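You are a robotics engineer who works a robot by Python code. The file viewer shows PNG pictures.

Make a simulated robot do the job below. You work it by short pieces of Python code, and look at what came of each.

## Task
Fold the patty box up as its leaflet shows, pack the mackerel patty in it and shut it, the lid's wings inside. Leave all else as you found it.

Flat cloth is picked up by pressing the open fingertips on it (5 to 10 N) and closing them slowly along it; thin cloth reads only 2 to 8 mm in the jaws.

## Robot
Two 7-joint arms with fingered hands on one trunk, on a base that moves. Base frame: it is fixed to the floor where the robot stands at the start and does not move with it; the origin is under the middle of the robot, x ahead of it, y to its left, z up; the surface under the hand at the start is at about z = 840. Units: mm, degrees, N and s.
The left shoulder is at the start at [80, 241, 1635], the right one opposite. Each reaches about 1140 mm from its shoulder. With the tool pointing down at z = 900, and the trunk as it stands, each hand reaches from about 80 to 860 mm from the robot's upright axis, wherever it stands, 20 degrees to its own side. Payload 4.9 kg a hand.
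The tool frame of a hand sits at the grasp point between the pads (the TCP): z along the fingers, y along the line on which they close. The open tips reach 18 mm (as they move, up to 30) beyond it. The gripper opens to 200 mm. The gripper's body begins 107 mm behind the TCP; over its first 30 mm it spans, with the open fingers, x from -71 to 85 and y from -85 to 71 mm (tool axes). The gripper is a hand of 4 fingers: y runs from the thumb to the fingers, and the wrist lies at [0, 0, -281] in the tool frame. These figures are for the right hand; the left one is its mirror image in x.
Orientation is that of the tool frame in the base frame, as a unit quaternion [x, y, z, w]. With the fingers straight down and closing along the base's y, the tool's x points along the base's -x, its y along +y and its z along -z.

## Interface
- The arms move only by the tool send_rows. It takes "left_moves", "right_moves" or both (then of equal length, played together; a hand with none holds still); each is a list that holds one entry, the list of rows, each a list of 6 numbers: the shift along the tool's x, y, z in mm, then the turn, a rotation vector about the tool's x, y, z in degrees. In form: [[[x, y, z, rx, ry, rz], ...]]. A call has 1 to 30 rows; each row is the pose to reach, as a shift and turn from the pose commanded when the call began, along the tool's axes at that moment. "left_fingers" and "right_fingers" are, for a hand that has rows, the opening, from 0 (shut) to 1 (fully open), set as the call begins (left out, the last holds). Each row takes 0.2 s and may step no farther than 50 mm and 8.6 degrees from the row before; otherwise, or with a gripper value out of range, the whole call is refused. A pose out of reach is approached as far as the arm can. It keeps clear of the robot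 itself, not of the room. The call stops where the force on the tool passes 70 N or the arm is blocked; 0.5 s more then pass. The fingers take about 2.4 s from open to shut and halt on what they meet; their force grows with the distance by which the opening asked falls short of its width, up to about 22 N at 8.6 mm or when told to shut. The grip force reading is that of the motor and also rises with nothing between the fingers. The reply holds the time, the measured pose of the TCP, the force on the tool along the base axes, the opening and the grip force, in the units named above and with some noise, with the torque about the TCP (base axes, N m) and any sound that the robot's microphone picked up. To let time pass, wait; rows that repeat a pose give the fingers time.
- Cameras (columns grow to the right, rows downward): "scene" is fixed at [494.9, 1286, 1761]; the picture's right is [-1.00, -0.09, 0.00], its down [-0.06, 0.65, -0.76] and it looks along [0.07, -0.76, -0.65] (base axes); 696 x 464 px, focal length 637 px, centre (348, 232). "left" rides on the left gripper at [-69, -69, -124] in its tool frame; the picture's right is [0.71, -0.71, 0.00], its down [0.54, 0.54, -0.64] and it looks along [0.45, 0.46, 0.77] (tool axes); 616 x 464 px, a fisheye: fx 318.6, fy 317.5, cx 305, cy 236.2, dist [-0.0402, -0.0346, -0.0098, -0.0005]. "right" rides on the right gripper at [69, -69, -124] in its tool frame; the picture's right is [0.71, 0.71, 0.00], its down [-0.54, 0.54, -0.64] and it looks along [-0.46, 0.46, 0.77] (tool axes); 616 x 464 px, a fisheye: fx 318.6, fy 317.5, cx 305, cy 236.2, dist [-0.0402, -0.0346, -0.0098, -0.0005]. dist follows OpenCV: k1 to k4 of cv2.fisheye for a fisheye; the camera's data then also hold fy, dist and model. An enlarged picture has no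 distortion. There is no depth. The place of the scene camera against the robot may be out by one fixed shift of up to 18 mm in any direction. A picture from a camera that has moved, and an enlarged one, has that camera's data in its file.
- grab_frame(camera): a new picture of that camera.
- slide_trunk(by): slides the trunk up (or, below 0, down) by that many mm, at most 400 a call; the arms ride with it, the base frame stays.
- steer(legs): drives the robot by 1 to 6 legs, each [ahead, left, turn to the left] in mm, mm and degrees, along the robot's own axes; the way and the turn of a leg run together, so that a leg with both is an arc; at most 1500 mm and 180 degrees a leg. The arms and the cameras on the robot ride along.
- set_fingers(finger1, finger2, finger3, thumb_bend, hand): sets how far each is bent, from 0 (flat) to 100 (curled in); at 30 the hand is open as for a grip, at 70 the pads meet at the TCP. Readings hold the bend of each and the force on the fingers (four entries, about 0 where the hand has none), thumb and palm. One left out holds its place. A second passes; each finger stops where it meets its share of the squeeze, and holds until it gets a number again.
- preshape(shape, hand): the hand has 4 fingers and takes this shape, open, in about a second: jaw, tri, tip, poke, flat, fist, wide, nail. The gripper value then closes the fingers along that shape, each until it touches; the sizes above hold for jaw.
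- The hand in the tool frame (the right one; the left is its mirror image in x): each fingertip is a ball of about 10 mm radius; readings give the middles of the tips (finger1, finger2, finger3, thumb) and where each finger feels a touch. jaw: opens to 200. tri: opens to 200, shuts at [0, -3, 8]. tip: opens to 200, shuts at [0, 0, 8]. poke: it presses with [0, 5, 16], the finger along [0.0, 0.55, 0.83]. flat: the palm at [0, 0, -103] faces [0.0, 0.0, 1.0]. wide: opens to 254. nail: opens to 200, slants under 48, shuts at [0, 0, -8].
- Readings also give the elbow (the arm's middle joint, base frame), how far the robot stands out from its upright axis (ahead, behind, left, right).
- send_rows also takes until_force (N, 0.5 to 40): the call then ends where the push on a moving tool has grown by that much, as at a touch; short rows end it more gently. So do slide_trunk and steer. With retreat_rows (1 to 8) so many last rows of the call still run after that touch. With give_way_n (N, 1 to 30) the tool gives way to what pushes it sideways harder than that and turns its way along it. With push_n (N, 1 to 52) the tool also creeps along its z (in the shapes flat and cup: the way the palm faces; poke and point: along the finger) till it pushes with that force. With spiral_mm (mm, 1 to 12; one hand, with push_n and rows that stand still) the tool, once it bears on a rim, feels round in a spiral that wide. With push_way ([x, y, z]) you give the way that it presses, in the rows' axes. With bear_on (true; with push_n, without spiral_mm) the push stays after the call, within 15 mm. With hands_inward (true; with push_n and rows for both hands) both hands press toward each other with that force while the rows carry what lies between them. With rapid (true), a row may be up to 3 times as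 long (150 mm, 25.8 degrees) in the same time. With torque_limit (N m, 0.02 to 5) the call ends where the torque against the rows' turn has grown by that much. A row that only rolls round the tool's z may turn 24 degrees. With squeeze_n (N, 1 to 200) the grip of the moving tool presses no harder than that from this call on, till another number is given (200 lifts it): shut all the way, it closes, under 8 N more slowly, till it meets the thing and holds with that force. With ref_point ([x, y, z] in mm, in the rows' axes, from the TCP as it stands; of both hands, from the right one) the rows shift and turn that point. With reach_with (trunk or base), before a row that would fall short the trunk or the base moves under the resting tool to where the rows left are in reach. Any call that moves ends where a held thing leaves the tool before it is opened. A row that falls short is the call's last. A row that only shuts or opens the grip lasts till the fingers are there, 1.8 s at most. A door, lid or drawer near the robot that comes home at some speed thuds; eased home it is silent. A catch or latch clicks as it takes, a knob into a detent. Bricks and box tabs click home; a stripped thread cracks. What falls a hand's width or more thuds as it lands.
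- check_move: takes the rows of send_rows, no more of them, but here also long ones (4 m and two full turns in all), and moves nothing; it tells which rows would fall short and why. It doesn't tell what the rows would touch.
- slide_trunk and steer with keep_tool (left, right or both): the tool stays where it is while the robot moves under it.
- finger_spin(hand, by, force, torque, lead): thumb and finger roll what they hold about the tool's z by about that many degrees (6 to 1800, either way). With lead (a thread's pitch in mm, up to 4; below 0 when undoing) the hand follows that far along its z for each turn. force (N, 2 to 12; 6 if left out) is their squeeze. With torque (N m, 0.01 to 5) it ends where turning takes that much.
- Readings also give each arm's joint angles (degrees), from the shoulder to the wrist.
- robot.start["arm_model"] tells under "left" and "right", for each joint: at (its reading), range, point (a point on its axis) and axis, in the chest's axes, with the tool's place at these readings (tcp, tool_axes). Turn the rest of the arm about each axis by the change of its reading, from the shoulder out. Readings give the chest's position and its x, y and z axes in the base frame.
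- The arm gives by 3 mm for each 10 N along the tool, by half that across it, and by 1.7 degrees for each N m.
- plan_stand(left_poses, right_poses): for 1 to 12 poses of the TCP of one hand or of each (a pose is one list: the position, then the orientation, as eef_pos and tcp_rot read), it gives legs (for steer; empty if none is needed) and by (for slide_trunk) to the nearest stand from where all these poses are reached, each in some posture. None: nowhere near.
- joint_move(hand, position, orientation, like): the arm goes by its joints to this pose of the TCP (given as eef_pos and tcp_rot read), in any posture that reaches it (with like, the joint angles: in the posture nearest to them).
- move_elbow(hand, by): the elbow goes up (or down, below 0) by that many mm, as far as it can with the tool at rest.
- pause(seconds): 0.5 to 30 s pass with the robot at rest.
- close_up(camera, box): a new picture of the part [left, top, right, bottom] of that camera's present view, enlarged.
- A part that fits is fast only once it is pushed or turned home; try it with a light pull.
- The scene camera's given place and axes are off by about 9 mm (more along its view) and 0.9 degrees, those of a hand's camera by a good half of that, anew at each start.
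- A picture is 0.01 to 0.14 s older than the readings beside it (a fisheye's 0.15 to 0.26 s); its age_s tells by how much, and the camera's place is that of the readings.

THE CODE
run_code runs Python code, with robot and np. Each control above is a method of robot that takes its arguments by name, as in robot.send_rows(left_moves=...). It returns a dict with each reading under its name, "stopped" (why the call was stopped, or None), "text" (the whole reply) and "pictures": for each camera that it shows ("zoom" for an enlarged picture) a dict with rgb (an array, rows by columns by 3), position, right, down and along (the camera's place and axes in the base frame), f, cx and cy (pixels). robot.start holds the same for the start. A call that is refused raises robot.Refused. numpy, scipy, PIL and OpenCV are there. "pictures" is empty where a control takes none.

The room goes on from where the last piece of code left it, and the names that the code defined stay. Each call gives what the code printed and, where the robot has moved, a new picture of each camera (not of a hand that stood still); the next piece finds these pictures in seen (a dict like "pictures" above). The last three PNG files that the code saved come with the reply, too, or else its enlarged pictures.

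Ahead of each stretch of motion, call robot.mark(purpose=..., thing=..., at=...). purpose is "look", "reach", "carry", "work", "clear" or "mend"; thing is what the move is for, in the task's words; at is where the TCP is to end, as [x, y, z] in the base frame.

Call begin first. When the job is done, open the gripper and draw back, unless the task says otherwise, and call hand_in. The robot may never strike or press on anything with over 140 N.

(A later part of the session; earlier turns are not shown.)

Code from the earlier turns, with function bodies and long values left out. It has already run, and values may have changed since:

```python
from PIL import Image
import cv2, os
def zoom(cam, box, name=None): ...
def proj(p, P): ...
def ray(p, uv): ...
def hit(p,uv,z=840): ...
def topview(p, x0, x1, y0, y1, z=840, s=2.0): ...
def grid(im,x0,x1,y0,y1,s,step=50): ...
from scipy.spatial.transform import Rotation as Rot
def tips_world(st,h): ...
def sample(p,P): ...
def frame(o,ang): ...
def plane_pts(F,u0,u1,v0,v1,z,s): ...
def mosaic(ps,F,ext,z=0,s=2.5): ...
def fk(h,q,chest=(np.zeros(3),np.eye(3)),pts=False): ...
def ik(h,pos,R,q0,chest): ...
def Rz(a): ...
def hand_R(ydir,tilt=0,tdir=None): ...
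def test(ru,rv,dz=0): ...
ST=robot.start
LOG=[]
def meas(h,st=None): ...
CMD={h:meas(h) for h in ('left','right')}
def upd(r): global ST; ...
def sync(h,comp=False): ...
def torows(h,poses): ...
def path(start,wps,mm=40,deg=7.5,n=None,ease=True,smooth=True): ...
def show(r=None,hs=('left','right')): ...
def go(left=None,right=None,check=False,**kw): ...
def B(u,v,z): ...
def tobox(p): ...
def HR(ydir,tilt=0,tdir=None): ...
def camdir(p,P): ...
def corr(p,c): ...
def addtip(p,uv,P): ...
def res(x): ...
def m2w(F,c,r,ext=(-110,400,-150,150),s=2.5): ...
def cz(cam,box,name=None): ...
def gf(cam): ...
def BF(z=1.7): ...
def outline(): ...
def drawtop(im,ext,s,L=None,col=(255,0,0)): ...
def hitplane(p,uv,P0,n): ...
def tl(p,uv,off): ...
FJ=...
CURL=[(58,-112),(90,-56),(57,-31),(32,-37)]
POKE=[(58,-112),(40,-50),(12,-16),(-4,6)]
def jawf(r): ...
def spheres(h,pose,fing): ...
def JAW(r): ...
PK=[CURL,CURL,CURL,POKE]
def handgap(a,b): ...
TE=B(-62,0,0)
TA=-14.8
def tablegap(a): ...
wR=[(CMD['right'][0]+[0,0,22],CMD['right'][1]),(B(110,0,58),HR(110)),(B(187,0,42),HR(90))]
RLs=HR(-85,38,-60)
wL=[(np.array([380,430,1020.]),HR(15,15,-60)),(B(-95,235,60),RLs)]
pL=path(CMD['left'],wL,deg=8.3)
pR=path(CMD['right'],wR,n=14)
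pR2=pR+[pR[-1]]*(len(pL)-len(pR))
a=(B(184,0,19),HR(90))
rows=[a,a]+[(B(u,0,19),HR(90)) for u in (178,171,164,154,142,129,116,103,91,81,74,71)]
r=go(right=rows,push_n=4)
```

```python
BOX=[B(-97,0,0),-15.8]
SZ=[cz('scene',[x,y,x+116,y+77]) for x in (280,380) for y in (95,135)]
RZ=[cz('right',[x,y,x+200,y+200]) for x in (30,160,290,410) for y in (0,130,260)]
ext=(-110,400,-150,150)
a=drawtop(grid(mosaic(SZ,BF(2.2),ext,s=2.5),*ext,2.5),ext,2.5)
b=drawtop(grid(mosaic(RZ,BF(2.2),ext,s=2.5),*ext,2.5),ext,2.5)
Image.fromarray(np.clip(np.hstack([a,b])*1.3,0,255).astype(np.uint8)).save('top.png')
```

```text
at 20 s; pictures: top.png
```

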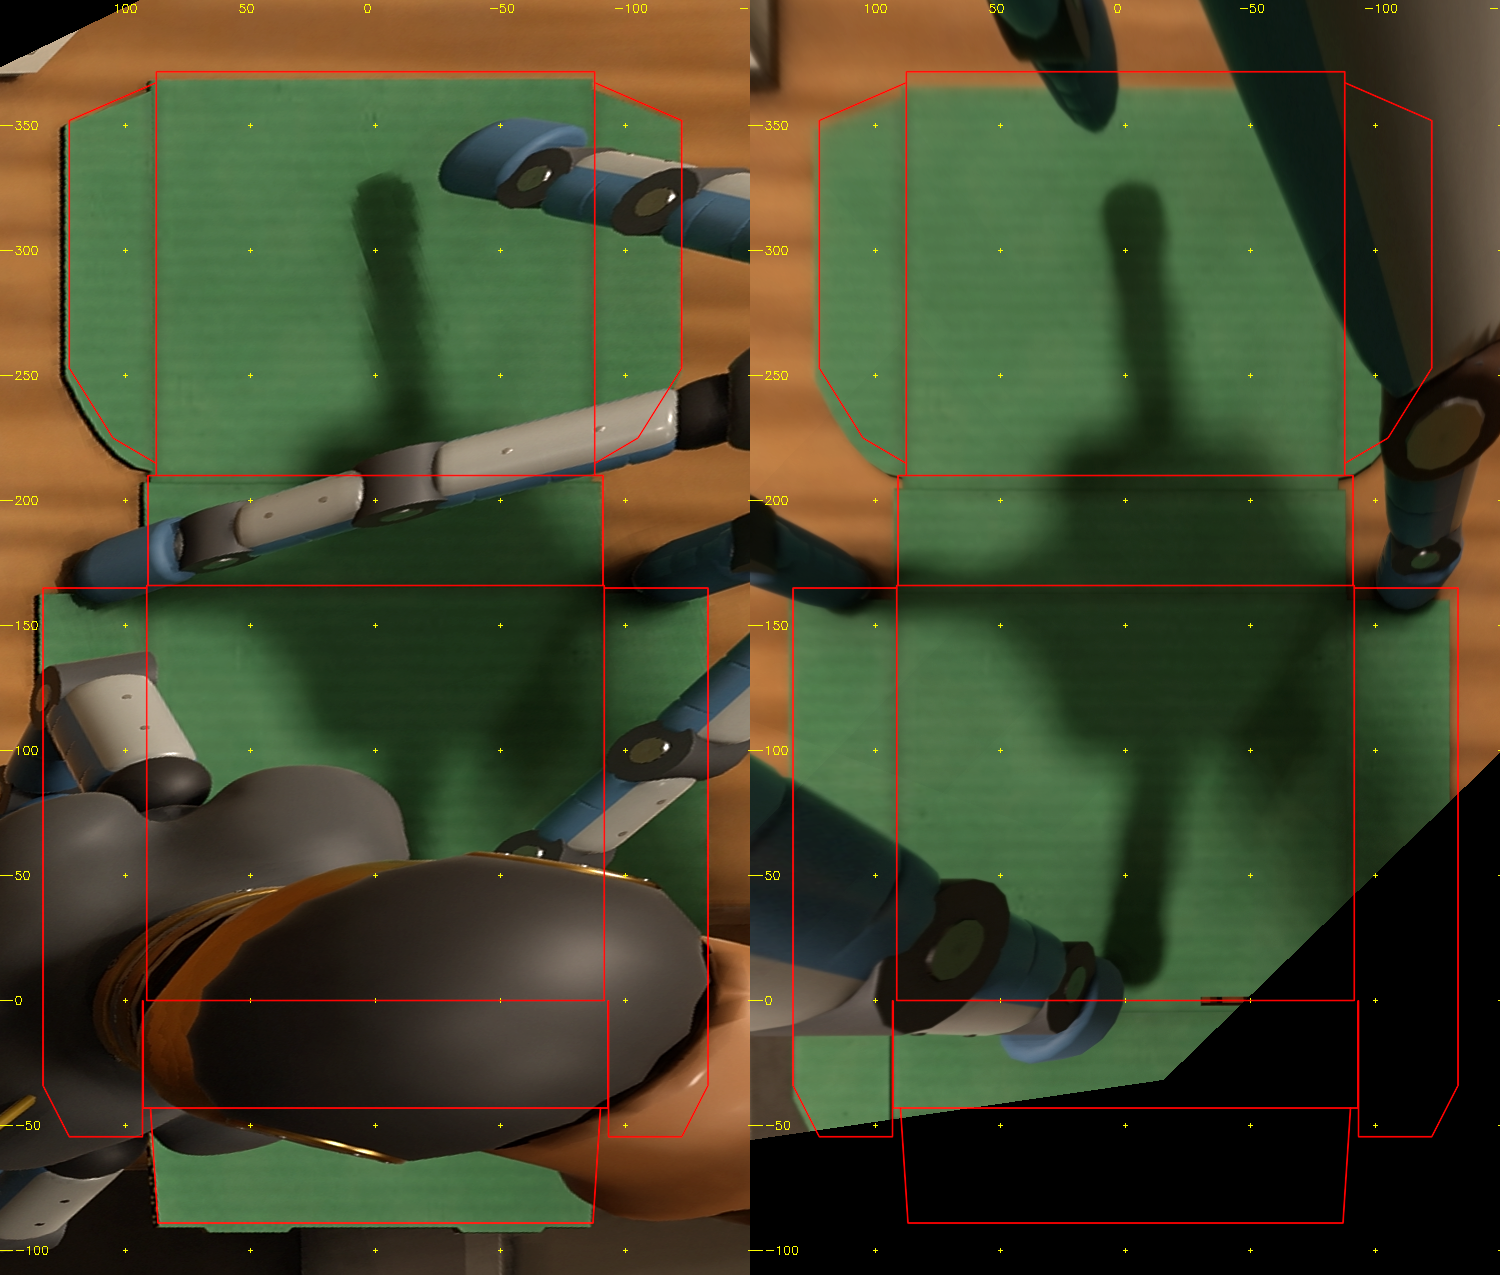

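```python
BOX=[B(-3.5,1.2,0),-15.8]
TB=np.array([0,4.,6])   # thumb ball in the tool frame (poke)
def ball(u,v,z,R): return (B(u,v,z)-R@TB,R)
def side_arc(s,ths,R,u=17,rho=31):
    out=[]
    for th in ths:
        t=np.radians(th); out.append(ball(u,s*(91.5+rho*np.cos(t)+11.5*np.sin(t)),2+rho*np.sin(t)-11.5*np.cos(t),R))
    return out
def earR(s,ph):
    k=np.clip(ph/100,0,1); y=-s*(85-80*k); return HR(y,38+7*k,-s*(60-55*k))
def ear_arc(s,phs,rho=35,z=25,v0=92.5):
    out=[]
    for ph in phs:
        t=np.radians(ph)   # ear direction: (-cos, -s sin); outer normal: (-sin, s cos)
        out.append(ball(-rho*np.cos(t)-11.5*np.sin(t),s*(v0-rho*np.sin(t)+11.5*np.cos(t)),z,earR(s,ph)))
    return out
HOLD=(B(100,-10,21.5),HR(135)); hs=spheres('right',HOLD,JAW(59))
Ra=earR(1,0)
pre=[ball(15,175,10,Ra),ball(17,152,-12,Ra)]
arc=[ball(17,136,-15,Ra)]+side_arc(1,range(0,126,10),Ra)
ear=ear_arc(1,range(-10,131,10))
for p in pre+arc+ear:
    a=spheres('left',p,PK); print(tobox(p[0]+p[1]@TB).round(0),handgap(a,hs),tablegap(a))
sync('left')
full=path(CMD['left'],pre,n=4)+arc[::2]+ear[::2]
r=go(left=full,check=True)
```

```text
[ 15. 175.  10.] (np.float64(77.1), np.str_('f2.1'), np.str_('f2.1')) (np.float64(12.2), np.str_('f4.tip'))
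[ 17. 152. -12.] (np.float64(52.2), np.str_('f2.1'), np.str_('f2.1')) (np.float64(8.3), np.str_('f4.tip'))
[ 17. 136. -15.] (np.float64(39.3), np.str_('f2.1'), np.str_('f2.1')) (np.float64(8.6), np.str_('f4.tip'))
[ 17. 122.  -9.] (np.float64(30.4), np.str_('f2.1'), np.str_('f2.1')) (np.float64(8.8), np.str_('f4.tip'))
[ 17. 124.  -4.] (np.float64(32.0), np.str_('f2.1'), np.str_('f2.1')) (np.float64(8.8), np.str_('f4.tip'))
[ 17. 125.   2.] (np.float64(33.2), np.str_('f2.1'), np.str_('f2.1')) (np.float64(8.9), np.str_('f4.tip'))
[ 17. 124.   8.] (np.float64(33.5), np.str_('f2.1'), np.str_('f2.1')) (np.float64(10.2), np.str_('f4.tip'))
[ 17. 123.  13.] (np.float64(33.2), np.str_('f2.1'), np.str_('f2.1')) (np.float64(12.9), np.str_('f4.tip'))
[ 17. 120.  18.] (np.float64(32.1), np.str_('f2.1'), np.str_('f2.1')) (np.float64(16.2), np.str_('f4.tip'))
[ 17. 117.  23.] (np.float64(30.5), np.str_('f2.1'), np.str_('f2.1')) (np.float64(19.7), np.str_('f4.tip'))
[ 17. 113.  27.] (np.float64(28.8), np.str_('f2.1'), np.str_('f2.1')) (np.float64(23.0), np.str_('f4.tip'))
[ 17. 108.  31.] (np.float64(26.4), np.str_('f2.2'), np.str_('f2.1')) (np.float64(25.8), np.str_('f4.tip'))
[ 17. 103.  33.] (np.float64(23.9), np.str_('f2.2'), np.str_('f2.1')) (np.float64(27.9), np.str_('f4.tip'))
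[17. 97. 35.] (np.float64(21.3), np.str_('f2.2'), np.str_('f2.1')) (np.float64(29.3), np.str_('f4.tip'))
[17. 92. 35.] (np.float64(18.9), np.str_('f2.2'), np.str_('f2.1')) (np.float64(29.8), np.str_('f4.tip'))
[17. 86. 35.] (np.float64(16.7), np.str_('f2.2'), np.str_('f2.1')) (np.float64(29.4), np.str_('f4.tip'))
[-32. 110.  25.] (np.float64(67.8), np.str_('f2.2'), np.str_('f2.1')) (np.float64(60.0), np.str_('f3.2'))
[-35. 104.  25.] (np.float64(68.1), np.str_('f2.2'), np.str_('f2.1')) (np.float64(61.0), np.str_('f3.2'))
[-36.  98.  25.] (np.float64(63.8), np.str_('f2.2'), np.str_('f2.1')) (np.float64(61.9), np.str_('f3.2'))
[-37.  91.  25.] (np.float64(59.1), np.str_('f2.2'), np.str_('f2.1')) (np.float64(63.0), np.str_('f3.2'))
[-36.  85.  25.] (np.float64(54.0), np.str_('f2.1'), np.str_('f2.1')) (np.float64(64.3), np.str_('f3.2'))
[-34.  79.  25.] (np.float64(48.4), np.str_('f2.1'), np.str_('f2.1')) (np.float64(65.1), np.str_('f4.tip'))
[-31.  73.  25.] (np.float64(42.5), np.str_('f2.1'), np.str_('f2.1')) (np.float64(62.4), np.str_('f4.tip'))
[-27.  68.  25.] (np.float64(36.5), np.str_('f2.2'), np.str_('f2.1')) (np.float64(58.9), np.str_('f4.tip'))
[-23.  64.  25.] (np.float64(30.3), np.str_('f2.2'), np.str_('f2.1')) (np.float64(54.6), np.str_('f4.tip'))
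[-17.  60.  25.] (np.float64(24.1), np.str_('f2.2'), np.str_('f2.1')) (np.float64(49.8), np.str_('f4.tip'))
[-12.  57.  25.] (np.float64(18.1), np.str_('f2.2'), np.str_('f2.1')) (np.float64(44.5), np.str_('f4.tip'))
[-5. 56. 25.] (np.float64(12.7), np.str_('f2.2'), np.str_('f2.1')) (np.float64(39.0), np.str_('f4.tip'))
[ 1. 56. 25.] (np.float64(6.8), np.str_('f2.2'), np.str_('f2.1')) (np.float64(33.6), np.str_('f4.tip'))
[ 8. 56. 25.] (np.float64(1.4), np.str_('f2.2'), np.str_('f2.1')) (np.float64(28.5), np.str_('f4.tip'))
[14. 58. 25.] (np.float64(-2.8), np.str_('f2.2'), np.str_('f2.1')) (np.float64(24.0), np.str_('f4.tip'))
left hand would fall short: row 14, 15, 16, 17, 18, 19 (row 14: joint 3 at its end (1 is at the shoulder); short by 13.0 mm and 15.0 degrees; another posture of the arm reaches the last pose; with reach_with the robot looks for a place from which the rows are in reach)
left fingertips at the last pose, as now bent (base frame): [[384.0, -16.0, 894.0], [419.0, 7.0, 918.0], [408.0, 47.0, 894.0], [428.0, 4.0, 861.0]]
at 20 s; pictures: scene
```

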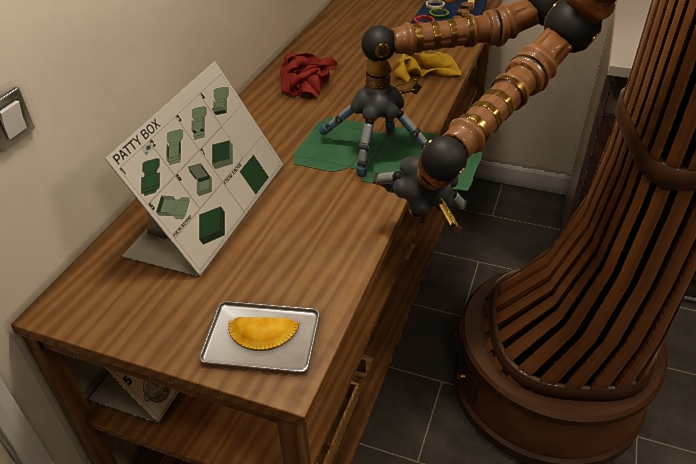

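```python
robot.mark(purpose='reach',thing='patty box base, to hold it down',at=B(111,-11,21).tolist())
p0,Rq=CMD['right']
r=go(right=path(CMD['right'],[(B(172,0,36),HR(92)),(B(111,-11,37),HR(135))],n=8))
r=upd(robot.set_fingers(finger1=50,finger2=50,finger3=50,thumb_bend=50,hand='right'))
print(r['right_fingertips'],r['right_bend'],r['right_shape'])
show(r)
```

```text
[[112.1, -0.3, 8.6], [0.0, 81.0, 14.7], [-111.8, -0.2, 8.7], [0.0, -79.9, 13.8]] [28.0, 41.0, 28.0, 35.0] fingers
t 24.1 stopped: None | sound: []
  left pos [466.6, 176.9, 901.7] box [  2.9 234.   61.7] F [0.7, -0.1, 0.2] gap 0.0 ff [0.1, 0.0, 0.0, 0.0, 0.0, 0.0] q [-74.3, 32.8, 128.3, 98.8, 3.6, -102.6, -154.1]
  right pos [502.8, -88.9, 876.2] box [110.2 -11.9  36.2] F [0.3, 0.9, -0.9] gap 123.1 ff [0.1, 0.0, 0.0, 0.0, 0.0, 0.0] q [-24.1, -1.1, 4.0, 92.9, -0.2, -91.9, -98.9]
at 24 s; pictures: scene, right
```

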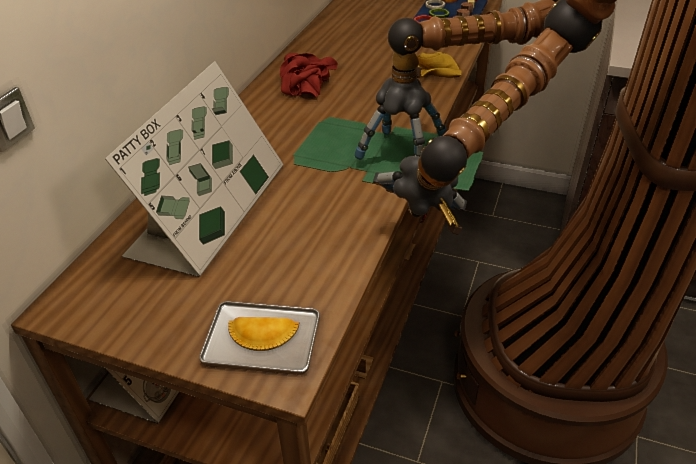

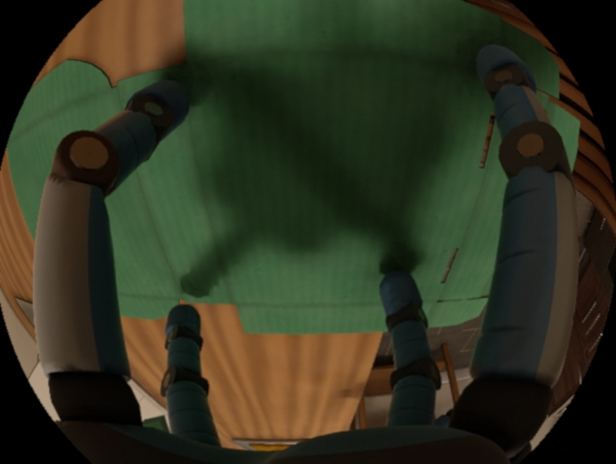

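```python
def swivel(h):
    ch=(np.array(ST['chest position']),np.array(ST['chest axes']).T)
    q=np.array(ST[h+'_joint angles']); P=fk(h,q,ch,True)[2]; sh,el,wr=P[1],P[3],P[5]
    n=(wr-sh)/np.linalg.norm(wr-sh); c=sh+n*((el-sh)@n); rad=np.linalg.norm(el-c)
    dn=np.array([0,0,-1.])-n*(-n[2]); dn/=np.linalg.norm(dn)
    print('elbow',el.round(0),'lowest',(c+rad*dn).round(0),'wrist',wr.round(0)); return el,c+rad*dn
el,lo=swivel('left')
robot.mark(purpose='reach',thing='left side wall of the patty box',at=ST['left_eef_pos'])
r=upd(robot.move_elbow(hand='left',by=float(lo[2]-el[2]-10)))
show(r); print(r['left_elbow'],r['right_fingertips'],r['right_bend']); print(r['text'][-300:])
```

```text
elbow [ 170.   35. 1245.] lowest [  30.  223. 1189.] wrist [ 422.  342. 1125.]
t 26.0 stopped: None | sound: []
  left pos [466.8, 177.2, 901.6] box [  3.1 234.3  61.6] F [0.4, 0.6, 0.2] gap 0.0 ff [0.0, 0.0, 0.0, 0.0, 0.0, 0.0] q [-100.9, 19.5, 135.9, 98.7, 21.9, -98.4, -135.5]
  right pos [503.3, -87.8, 875.1] box [110.3 -10.7  35.1] F [-1.2, -0.9, 1.1] gap 79.8 ff [0.0, 0.1, 0.0, 0.1, 0.0, 0.1] q [-24.1, -1.0, 4.0, 92.8, -0.2, -91.9, -98.9]
[84.8, 119.6, 1202.0] [[72.9, 0.5, 12.9], [0.3, 59.6, 7.7], [-76.7, -0.3, 12.9], [0.1, -60.5, 7.8]] [44.0, 50.0, 43.0, 50.0]
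2.8, -0.2, -91.9, -98.9]
right_elbow: [115.9, -230.5, 1186.2]
trunk travel left (down, up): [-652.0, 188.0]
robot x, y, heading: [-1.7, 2.0, 0.2]
stands out: [598.0, 300.0, 411.0, 344.0]
chest position: [4.2, -0.5, 1634.7]
chest axes: [[1.0, 0.0, -0.0025], [0.0, 1.0, -0.0001], [0.0025, 0.0001, 1.0]]
at 26 s; pictures: scene, right
```

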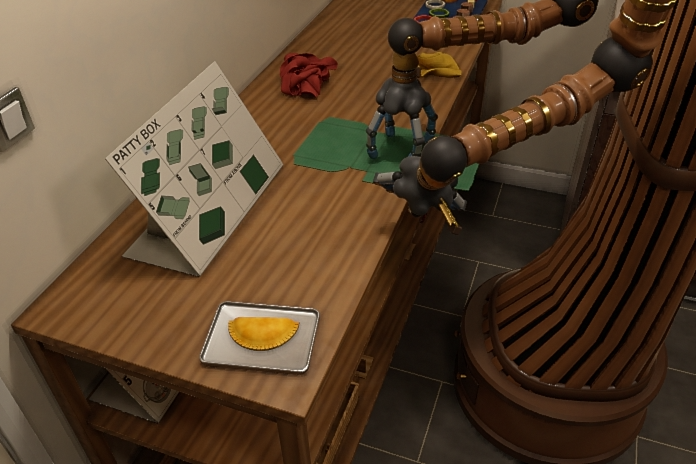

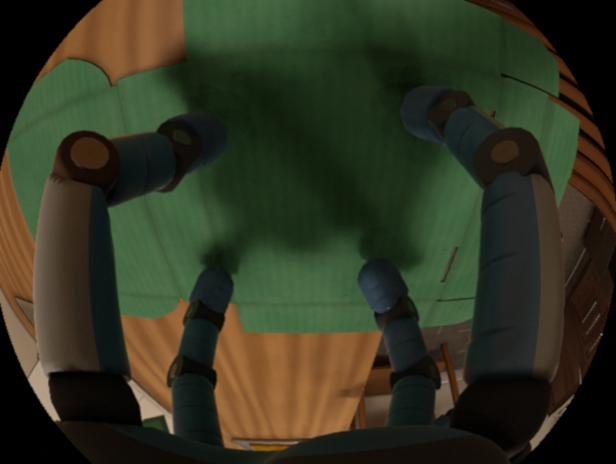

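```python
def chest(): return (np.array(ST['chest position']),np.array(ST['chest axes']).T)
ch=chest(); q0=np.array(ST['left_joint angles'])
hs=spheres('right',(B(111,-11,21.5),HR(135)),JAW(59))
for tgt in [ball(5,200,40,Ra),ball(-10,215,70,Ra)]:
  for like in ([79,-19,-44,98,22,-98,-135],[60,-15,-25,95,30,-90,-120],[30,-12,0,95,30,-90,-120],[10,-12,15,95,30,-90,-120],[-20,-8,45,95,30,-90,-120],[-50,-5,80,95,30,-90,-120]):
    q1,e=ik('left',tgt[0],tgt[1],like,ch)
    tr=[fk('left',q0+(q1-q0)*t,ch) for t in np.linspace(0,1,21)]
    dev=max(np.linalg.norm(p[0]-(tr[0][0]+(tr[-1][0]-tr[0][0])*t)) for p,t in zip(tr,np.linspace(0,1,21)))
    print(q1.round(0),round(e,1),'dev',round(dev),min(tablegap(spheres('left',p,PK))[0] for p in tr),min(handgap(spheres('left',p,PK),hs)[0] for p in tr),tobox(tr[10][0]).round(0))
```

```text
[  49.  -15.  -26.   96.   31.  -90. -126.] 0.0 dev 227 39.5 115.8 [ 63. 424. 127.]
[  34.  -13.  -16.   96.   34.  -87. -122.] 0.0 dev 217 39.5 115.8 [ 86. 401. 134.]
[  11.  -13.    1.   96.   39.  -84. -118.] 0.0 dev 203 39.5 115.8 [108. 368. 140.]
[  -5.  -13.   14.   96.   42.  -82. -115.] 0.0 dev 194 39.5 115.8 [118. 347. 141.]
[ -32.  -16.   32.   96.   47.  -76. -109.] 0.0 dev 184 39.5 115.8 [129. 319. 141.]
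[ -50.  -21.   43.   96.   52.  -70. -104.] 0.0 dev 183 39.5 115.8 [139. 303. 142.]
[  42.  -15.  -19.  102.   33.  -94. -124.] 0.0 dev 223 58.1 143.7 [ 60. 424. 145.]
[  28.  -14.   -8.  102.   36.  -91. -121.] 0.0 dev 214 58.1 143.7 [ 80. 403. 152.]
[   6.  -14.    8.  102.   40.  -88. -116.] 0.0 dev 201 58.1 143.7 [100. 374. 156.]
[ -10.  -15.   20.  102.   43.  -85. -113.] 0.0 dev 194 58.1 143.7 [109. 357. 157.]
[ -33.  -19.   35.  102.   49.  -79. -107.] 0.0 dev 189 58.1 143.7 [121. 334. 158.]
[ -49.  -24.   43.  102.   53.  -73. -102.] 0.0 dev 191 58.1 143.7 [132. 322. 161.]
at 26 s; pictures: none, as the robot has not moved
```

```python
tgt=ball(5,200,40,Ra)
q1,e=ik('left',tgt[0],tgt[1],[0,-12,10,95,35,-88,-118],ch); print(q1.round(0))
robot.mark(purpose='reach',thing='left side wall of the patty box',at=tgt[0].tolist())
r=upd(robot.joint_move(hand='left',position=tgt[0].tolist(),orientation=Rot.from_matrix(tgt[1]).as_quat().tolist(),like=q1.tolist()))
show(r); print(r['right_fingertips'],r['right_bend']); CMD['left']=tgt
if all(abs(b-50)<2.5 for b in r['right_bend']):
    robot.mark(purpose='work',thing='patty box base: hold it down',at=B(111,-11,21).tolist())
    sync('right')
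    r=go(right=[(B(111,-11,z),HR(135)) for z in (29,24,22,21,21,21,21)],push_n=15,bear_on=True); show(r); print(r['right_fingertips'])
```

```text
[ -10.  -14.   17.   96.   42.  -81. -114.]
t 32.6 stopped: None | sound: []
  left pos [459.5, 152.0, 882.8] box [  2.9 208.1  42.8] F [-1.2, -0.8, 0.0] gap 0.0 ff [0.0, 0.0, 0.0, 0.0, 0.0, 0.0] q [-10.4, -14.2, 17.3, 97.3, 42.4, -80.3, -113.2]
  right pos [503.1, -87.4, 875.3] box [110.  -10.4  35.3] F [0.1, -0.5, -0.1] gap 69.8 ff [0.0, 0.0, 0.0, 0.0, 0.0, 0.1] q [-24.1, -0.9, 4.0, 92.8, -0.2, -91.9, -98.9]
[[59.9, -0.3, 9.1], [0.3, 59.6, 7.7], [-59.4, 0.6, 7.7], [0.1, -60.5, 7.8]] [50.0, 50.0, 50.0, 50.0]
t 34.5 stopped: None | sound: []
  left pos [459.4, 152.2, 882.7] box [  2.7 208.2  42.7] F [-0.4, 0.0, -0.4] gap 0.0 ff [0.0, 0.0, 0.0, 0.0, 0.0, 0.0] q [-10.4, -14.1, 17.3, 97.2, 42.4, -80.4, -113.2]
  right pos [504.3, -87.9, 861.4] box [111.3 -10.6  21.4] F [-2.2, 0.2, 11.9] gap 69.7 ff [1.8, 0.8, 3.3, 0.0, 5.5, 0.0] q [-23.7, -0.5, 4.1, 90.0, 0.4, -89.7, -100.0]
[[59.9, -0.3, 9.1], [-0.8, 59.7, 7.7], [-58.6, -0.7, 6.4], [0.0, -58.9, 8.4]]
at 35 s; pictures: scene, right, left
```

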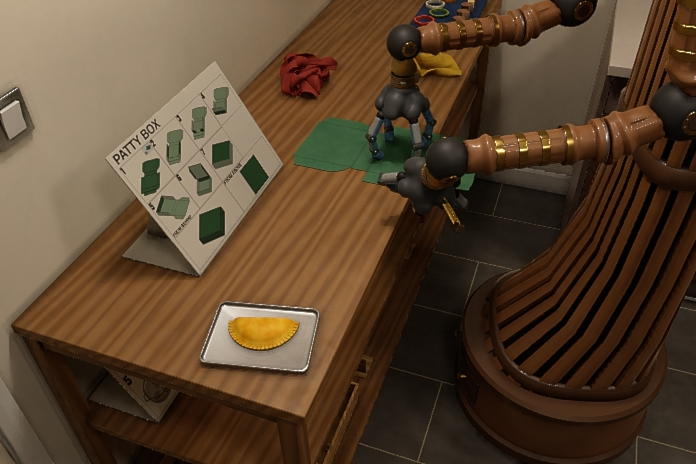

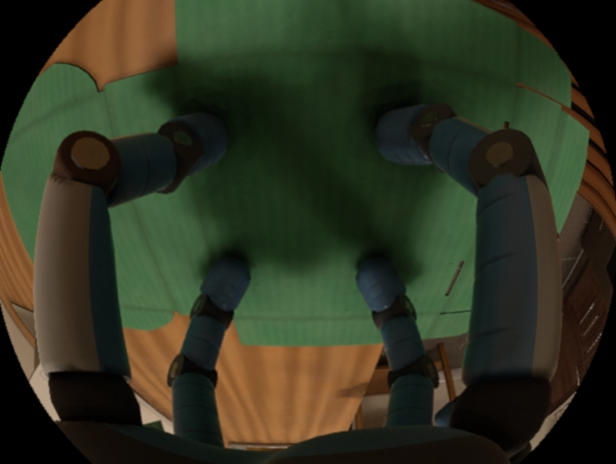

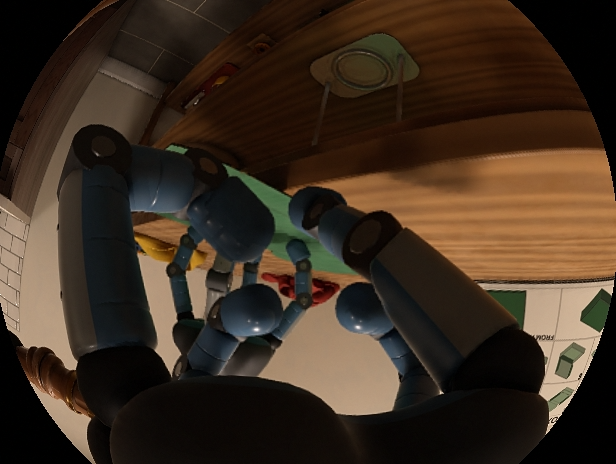

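```python
def overlay(p,L3,col=(255,0,0),gain=1.5):
    im=np.clip(p['rgb']*gain,0,255).astype(np.uint8).copy()
    for l in L3:
        l=np.array(l,float); pts=np.concatenate([np.linspace(l[i],l[i+1],12) for i in range(len(l)-1)])
        W=np.array([B(*q) for q in pts]); ok=((W-p['position'])@p['along'])>5
        uv=proj(p,W)[ok]
        if len(uv)>1: cv2.polylines(im,[(np.clip(uv,-2e4,2e4)*16).astype(np.int32)],False,col,1,cv2.LINE_AA,4)
    return im
def flat3(): return [[(u,v,2.3) for u,v in l] for l in outline()]+[[tuple(tobox(TE+Rz(TA)@np.array([0,k,0.5]))) for k in (-300,300)]]
a=overlay(cz('right',[330,220,530,420]),flat3())
b=overlay(cz('right',[420,20,620,220]),flat3())
Image.fromarray(np.hstack([a,b])).save('z1.png')
print(tobox(TE+Rz(TA)@np.array([0,130,0.5])),tobox(TE+Rz(TA)@np.array([0,-130,0.5])))
```

```text
Traceback (most recent call last):
  File "code28", line 12, in <module>
    b=overlay(cz('right',[420,20,620,220]),flat3())
              ~~^^^^^^^^^^^^^^^^^^^^^^^^^^
  File "code16", line 2, in cz
    def cz(cam,box,name=None): return corr(zoom(cam,box,name),CAL[cam])
                                           ~~~~^^^^^^^^^^^^^^
  File "code2", line 3, in zoom
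    r=robot.close_up(camera=cam, box=[int(b) for b in box])
Refused: 620 is not a number from 0 to 616
at 35 s; pictures: 109_zoom.png
```

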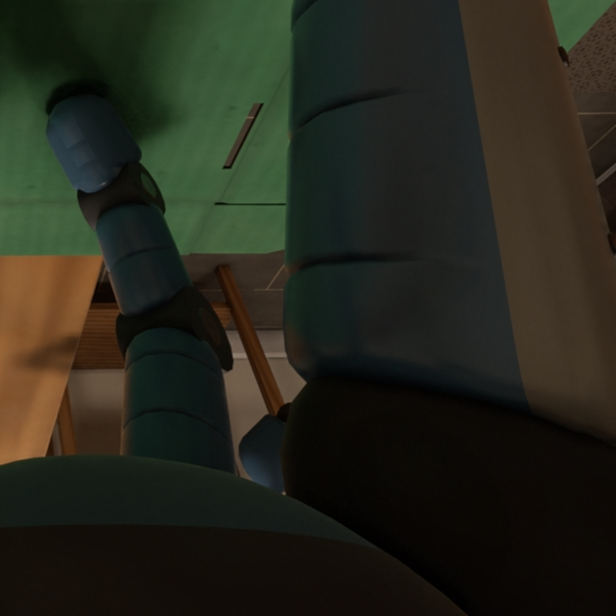

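```python
b=overlay(cz('right',[410,0,610,200]),flat3())
Image.fromarray(np.hstack([a,b])).save('z1.png')
print(tobox(TE+Rz(TA)@np.array([0,130,0.5])),tobox(TE+Rz(TA)@np.array([0,-130,0.5])))
```

```text
[ 36.23118716 128.78020037   0.5       ] [  40.76881284 -131.18020037    0.5       ]
at 35 s; pictures: z1.png
```

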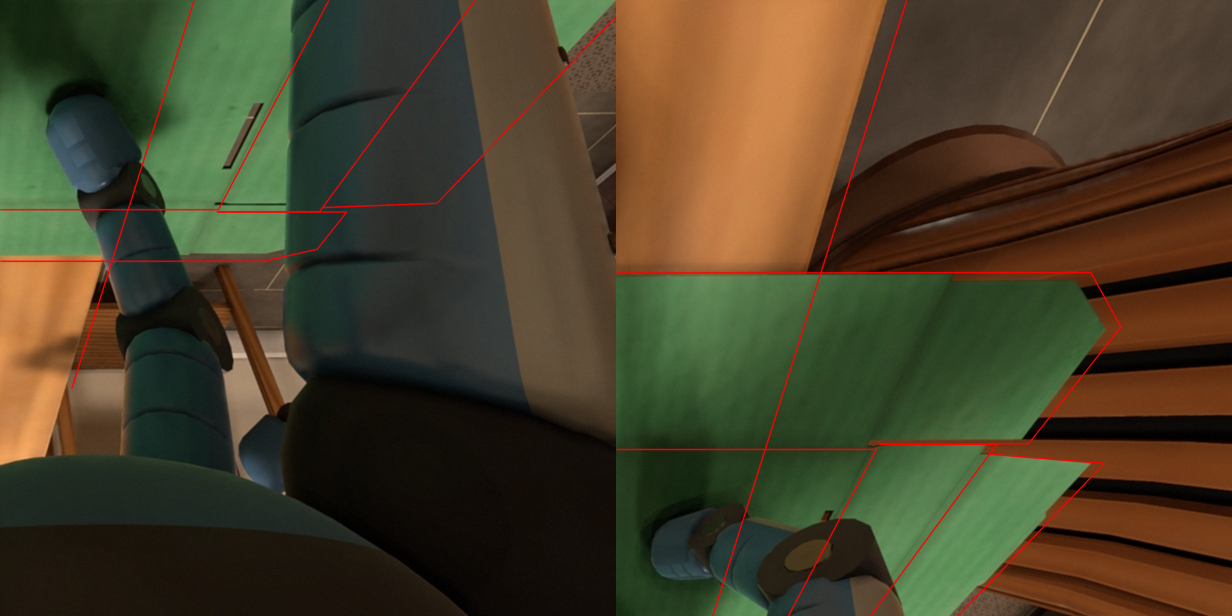

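```python
sync('left')
robot.mark(purpose='reach',thing='left side wall of the patty box',at=ball(18,132,-16,Ra)[0].tolist())
r=go(left=path(CMD['left'],[ball(14,172,5,Ra),ball(18,150,-14,Ra),ball(18,132,-16,Ra)],n=7)); show(r,('left',))
arc=side_arc(1,[0,12,24,36,48,60,72,84,94,104,112],Ra,u=18,rho=30)
robot.mark(purpose='work',thing='left side wall of the patty box: fold it up',at=arc[-1][0].tolist())
r=go(left=arc,until_force=14); show(r); print(r.get('left_touch'), tobox(tips_world(ST,'left')[3]))
```

```text
t 37.2 stopped: None | sound: []
  left pos [452.6, 78.5, 825.3] box [ 16.3 135.5 -14.7] F [-0.5, -0.4, -0.2] gap 0.0 ff [0.1, 0.0, 0.0, 0.1, 0.0, 0.0] q [-13.2, -13.4, 10.3, 88.8, 41.8, -68.4, -110.9]
t 40.7 stopped: None | sound: []
  left pos [442.5, 40.9, 878.6] box [16.8 96.5 38.6] F [-1.0, 2.4, 2.0] gap 0.0 ff [0.1, 0.0, 0.0, 0.0, 3.0, 0.0] q [-14.7, -16.2, 6.1, 98.8, 38.8, -70.3, -101.4]
  right pos [505.3, -90.3, 861.1] box [112.9 -12.6  21.1] F [1.5, -5.0, 16.5] gap 69.2 ff [6.7, 3.6, 6.3, 0.1, 0.0, 0.0] q [-23.7, -0.6, 4.1, 90.1, 0.0, -89.2, -99.6]
[None, None, None, [-5.3, 3.2, 16.7]] [18.97309242 89.98272083 35.52101307]
at 41 s; pictures: scene, left
```

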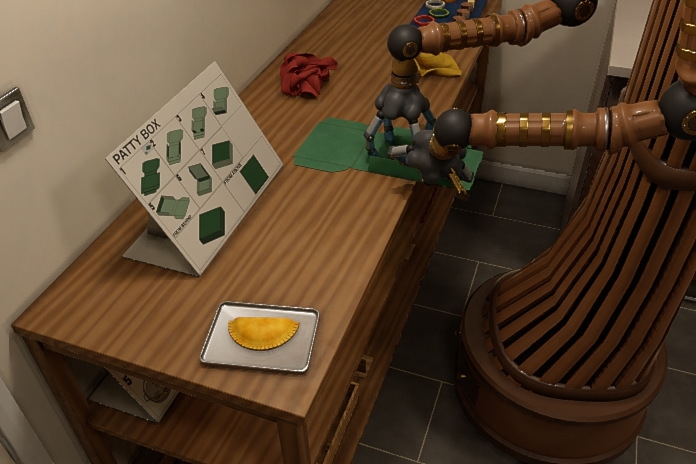

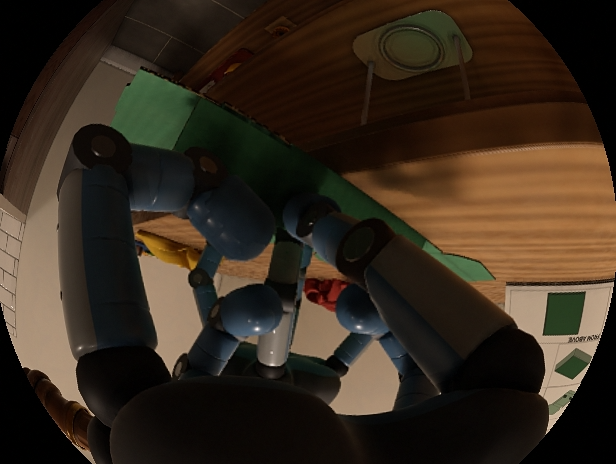

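```python
def RX(a): return Rot.from_euler('x',a,degrees=True).as_matrix()
def RY(a): return Rot.from_euler('y',a,degrees=True).as_matrix()
def panels(sl=0,sr=0,el=0,er=0,f=0,fi=0,b=0,l=0,wl=0,wr=0):
    """polygons in the box frame (u,v,z)"""
    z0=np.array([0,0,2.0]); out={}
    def P(pts): return np.array([(u,v,0.) for u,v in pts])
    out['base']=P([(0,91.5),(166,91.5),(166,-91.5),(0,-91.5)])+z0
    for s,a,e,n in ((1,sl,el,'L'),(-1,sr,er,'R')):
        o=np.array([0,s*91.5,0])+z0; R=RX(s*a)
        out['side'+n]=P([(1,0),(165,0),(165,s*41.5),(1,s*41.5)])@R.T+o
        out['ear'+n]=(P([(0,s*1.7),(0,s*40.5),(-35,s*40.5),(-55,s*31),(-55,s*1.7)])@RY(e).T+[1,0,0])@R.T+o
    R=RY(f); out['front']=P([(0,93),(-43,93),(-43,-93),(0,-93)])@R.T+z0
    o=R@np.array([-43,0,0])+z0; R=RY(f+fi)
    out['inner']=P([(0,90),(-46,87),(-46,69),(-48,67),(-48,35),(-46,33),(-46,-33),(-48,-35),(-48,-67),(-46,-69),(-46,-87),(0,-90)])@R.T+o
    o=np.array([166,0,0])+z0; R=RY(-b); out['back']=P([(0,91),(43,91),(43,-91),(0,-91)])@R.T+o
    o=o+R@np.array([43,0,0]); R=RY(-b-l); out['lid']=P([(0,87.7),(161.5,87.7),(161.5,-87.7),(0,-87.7)])@R.T+o
    for s,w,n in ((1,wl,'L'),(-1,wr,'R')):
        out['wing'+n]=(P([(4,0),(8,s*9),(16,s*18),(28,s*27),(43,s*35),(142,s*35),(157,0)])@RX(s*w).T+[0,s*87.7,0])@R.T+o
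    return out
def lines(pn,keys=None): return [np.vstack([v,v[:1]]) for k,v in pn.items() if keys is None or k in keys]
pn=panels(sl=110)
a=overlay(cz('right',[130,170,480,420]),lines(pn))
b=overlay(cz('scene',[340,120,470,200]),lines(pn))
Image.fromarray(a).save('z1.png'); Image.fromarray(b).save('z2.png')
```

```text
at 41 s; pictures: z1.png, z2.png
```

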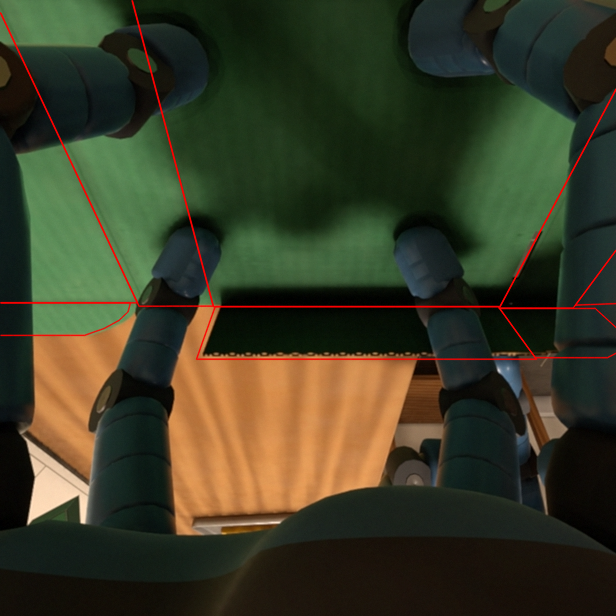

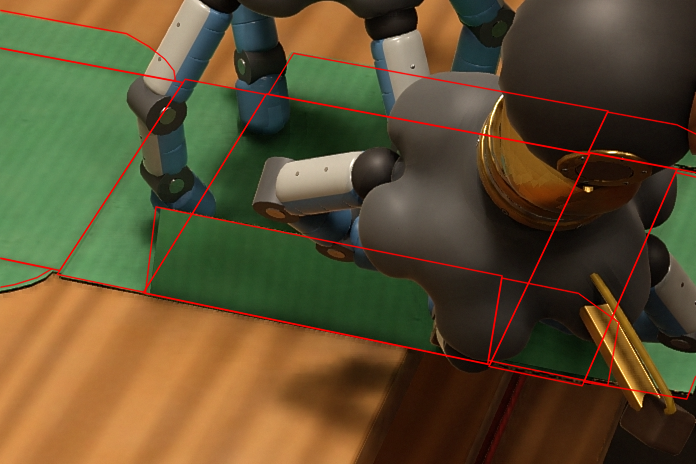

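```python
r=go(left=side_arc(1,[101,89],Ra,u=18,rho=30)); show(r); print(r.get('left_touch'), tobox(tips_world(ST,'left')[3]))
pn=panels(sl=90)
a=overlay(cz('right',[170,270,330,400]),lines(pn))
b=overlay(cz('scene',[345,140,415,187]),lines(pn))
Image.fromarray(a).save('z1.png'); Image.fromarray(b).save('z2.png')
```

```text
t 42.6 stopped: None | sound: []
  left pos [445.2, 52.3, 872.8] box [ 16.3 108.2  32.8] F [-0.2, 1.3, -0.6] gap 0.0 ff [0.1, 0.1, 0.0, 0.1, 1.6, 0.0] q [-14.3, -15.9, 7.4, 97.9, 39.5, -70.8, -103.0]
  right pos [506.1, -89.9, 859.6] box [113.6 -12.   19.6] F [2.2, -2.4, 13.7] gap 69.6 ff [5.1, 0.0, 8.2, 0.0, 0.1, 0.1] q [-23.6, -0.4, 4.1, 90.0, 0.2, -89.3, -99.9]
[None, None, None, [-0.4, 5.9, 13.1]] [ 19.24963    104.38734699  25.1487188 ]
at 43 s; pictures: scene, left, z1.png, z2.png
```

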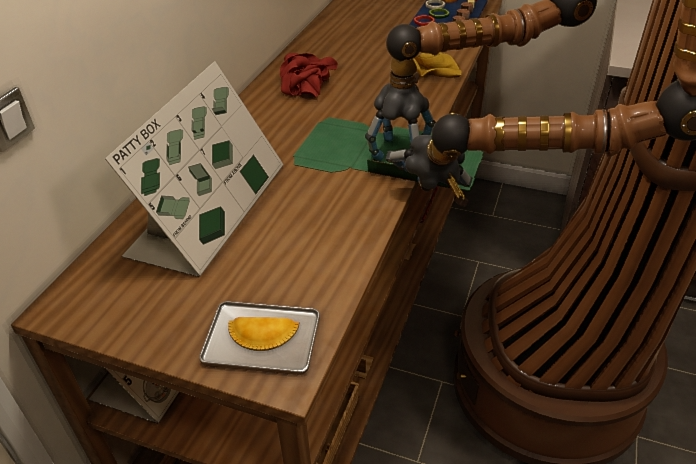

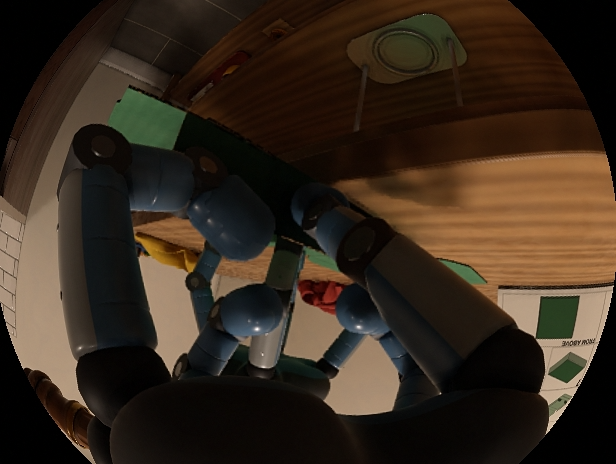

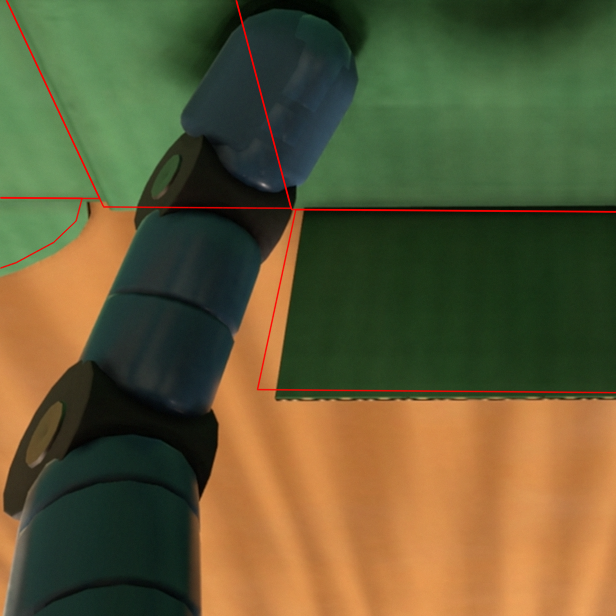

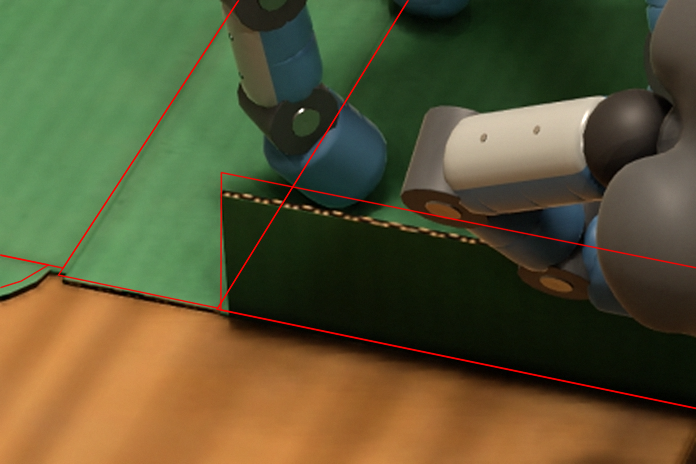

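```python
hs=spheres('right',meas('right'),JAW(59))
arc=side_arc(1,[104,116,126,135,143],Ra,u=18,rho=30)
print([handgap(spheres('left',p,PK),hs)[0] for p in arc])
robot.mark(purpose='work',thing='left side wall of the patty box: crease it past upright',at=arc[-1][0].tolist())
r=go(left=arc,until_force=7); show(r); print(r.get('left_touch'), tobox(tips_world(ST,'left')[3]))
pn=panels(sl=140)
b=overlay(cz('scene',[345,135,425,188]),lines(pn)); Image.fromarray(b).save('z2.png')
a=overlay(cz('right',[130,170,480,420]),lines(pn)); Image.fromarray(a).save('z1.png')
```

```text
[np.float64(31.9), np.float64(29.5), np.float64(27.7), np.float64(26.3), np.float64(25.3)]
t 44.5 stopped: None | sound: []
  left pos [437.5, 25.7, 874.2] box [16.1 80.6 34.2] F [0.2, 3.0, 3.1] gap 0.0 ff [0.0, 0.1, 0.0, 0.1, 3.7, 0.0] q [-15.3, -16.4, 4.5, 98.4, 38.1, -68.4, -99.9]
  right pos [505.1, -87.9, 860.5] box [112.1 -10.3  20.5] F [1.3, -1.2, 12.9] gap 70.8 ff [5.4, 4.9, 0.7, 0.0, 2.8, 0.1] q [-23.7, -0.5, 4.0, 89.9, 0.1, -89.4, -99.8]
[None, None, None, [-5.9, 1.7, 18.0]] [18.19781695 73.44979872 30.30765798]
at 44 s; pictures: scene, left, z2.png, z1.png
```

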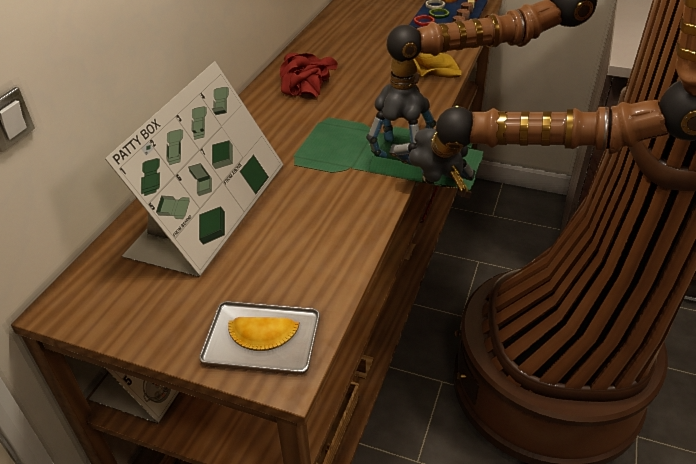

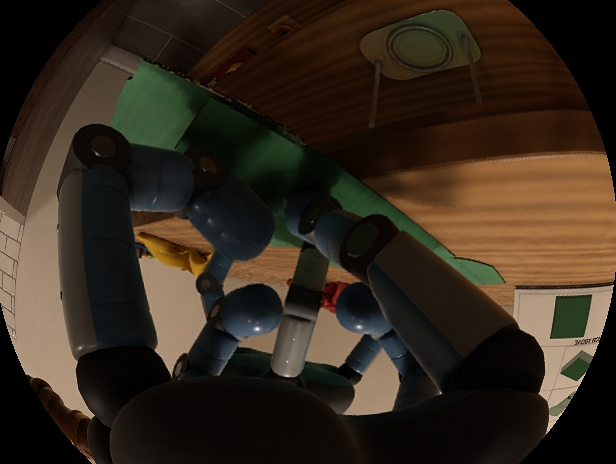

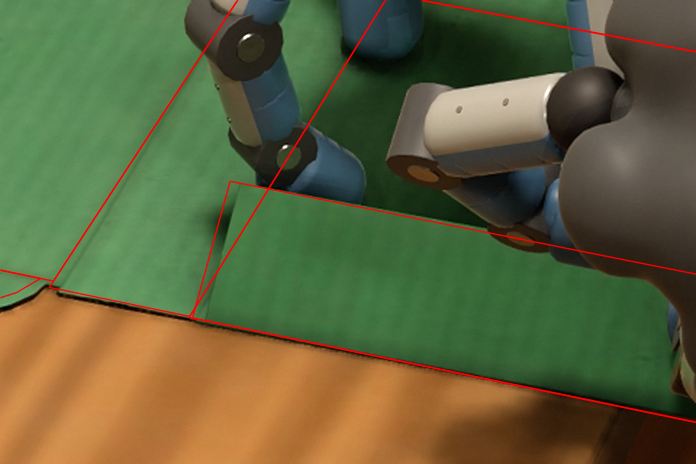

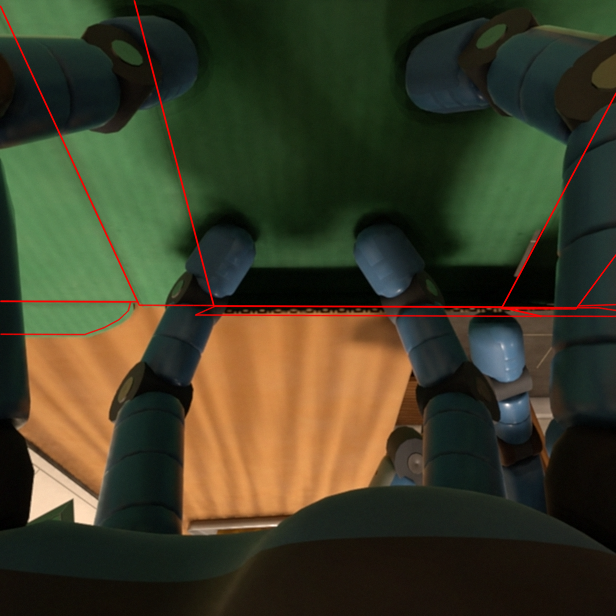

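```python
rel=side_arc(1,[120,95],Ra,u=18,rho=32)
wp=path(rel[-1],[ball(18,135,48,Ra),(B(40,215,135),HR(-100,20,-70))],n=7)
robot.mark(purpose='clear',thing='left side wall of the patty box',at=wp[-1][0].tolist())
r=go(left=rel+wp); show(r)
pn=panels(sl=90)
b=overlay(cz('scene',[345,135,485,205]),lines(pn)); Image.fromarray(b).save('z2.png')
a=overlay(cz('right',[130,170,480,420]),lines(pn)); Image.fromarray(a).save('z1.png')
```

```text
t 46.8 stopped: None | sound: []
  left pos [498.2, 147.8, 975.6] box [ 41.3 214.6 135.6] F [0.6, 0.1, -0.4] gap 0.0 ff [0.0, 0.1, 0.1, 0.0, 0.0, 0.0] q [-16.5, -5.9, 15.5, 108.8, 22.1, -100.2, -110.1]
  right pos [506.3, -88.9, 861.2] box [113.5 -11.   21.2] F [0.5, -2.5, 15.9] gap 71.2 ff [7.4, 2.7, 5.5, 0.0, 0.0, 0.0] q [-23.6, -0.7, 4.0, 90.4, 0.3, -89.3, -99.7]
at 47 s; pictures: scene, left, z2.png, z1.png
```

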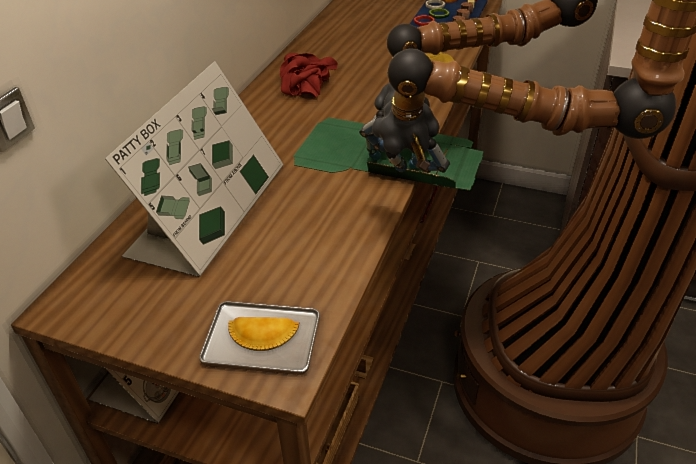

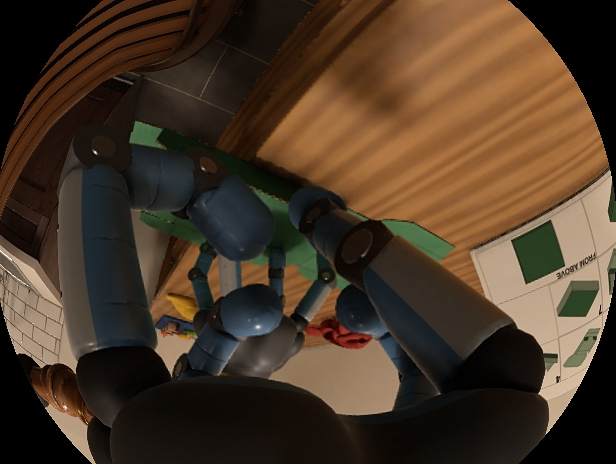

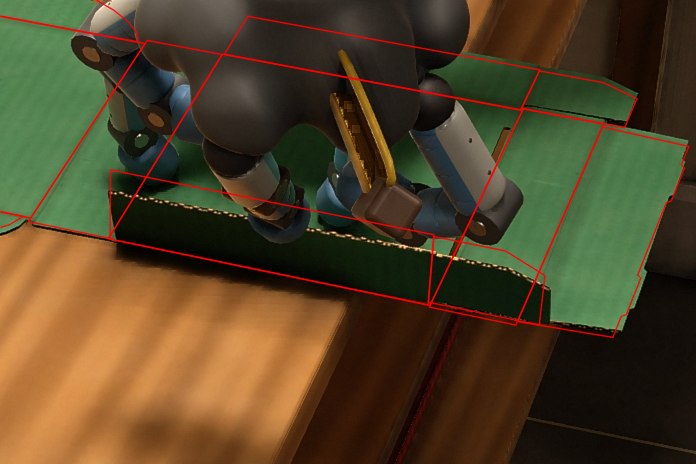

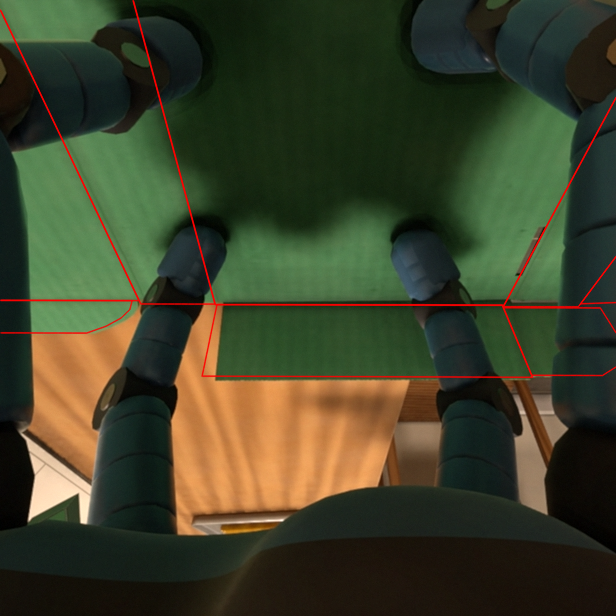

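```python
def tri(*obs):
    A=np.zeros((3,3)); b=np.zeros(3)
    for p,uv in obs:
        d=ray(p,uv); M=np.eye(3)-np.outer(d,d); A+=M; b+=M@p['position']
    X=np.linalg.solve(A,b)
    return tobox(X).round(1),[round(float(np.linalg.norm(np.cross(X-p['position'],ray(p,uv)))),1) for p,uv in obs]
pS=cz('scene',[345,135,485,205]); pR_=cz('right',[130,170,480,420])
print(tri((pS,(111,190)),(pR_,(216,379))), tri((pS,(115,241)),(pR_,(221,303))))
Image.fromarray(np.clip(cz('scene',[420,160,470,195])['rgb']*2.0,0,255).astype(np.uint8)).save('z1.png')
Image.fromarray(np.clip(cz('right',[400,250,520,370])['rgb']*2.0,0,255).astype(np.uint8)).save('z2.png')
for l in LOG[-5:]: print(l['left_fingertips'][3], l['left_eef_pos'])
```

```text
(array([160.3, 103.1,  39.9]), [0.1, 0.1]) (array([162.4,  91.5,   1.2]), [0.1, 0.1])
[-0.8, 0.2, 7.7] [452.6, 78.5, 825.3]
[0.2, 3.7, 6.6] [442.5, 40.9, 878.6]
[0.2, -1.1, 9.0] [445.2, 52.3, 872.8]
[-0.2, 3.7, 7.5] [437.5, 25.7, 874.2]
[0.0, 0.4, 7.3] [498.2, 147.8, 975.6]
at 47 s; pictures: z1.png, z2.png
```

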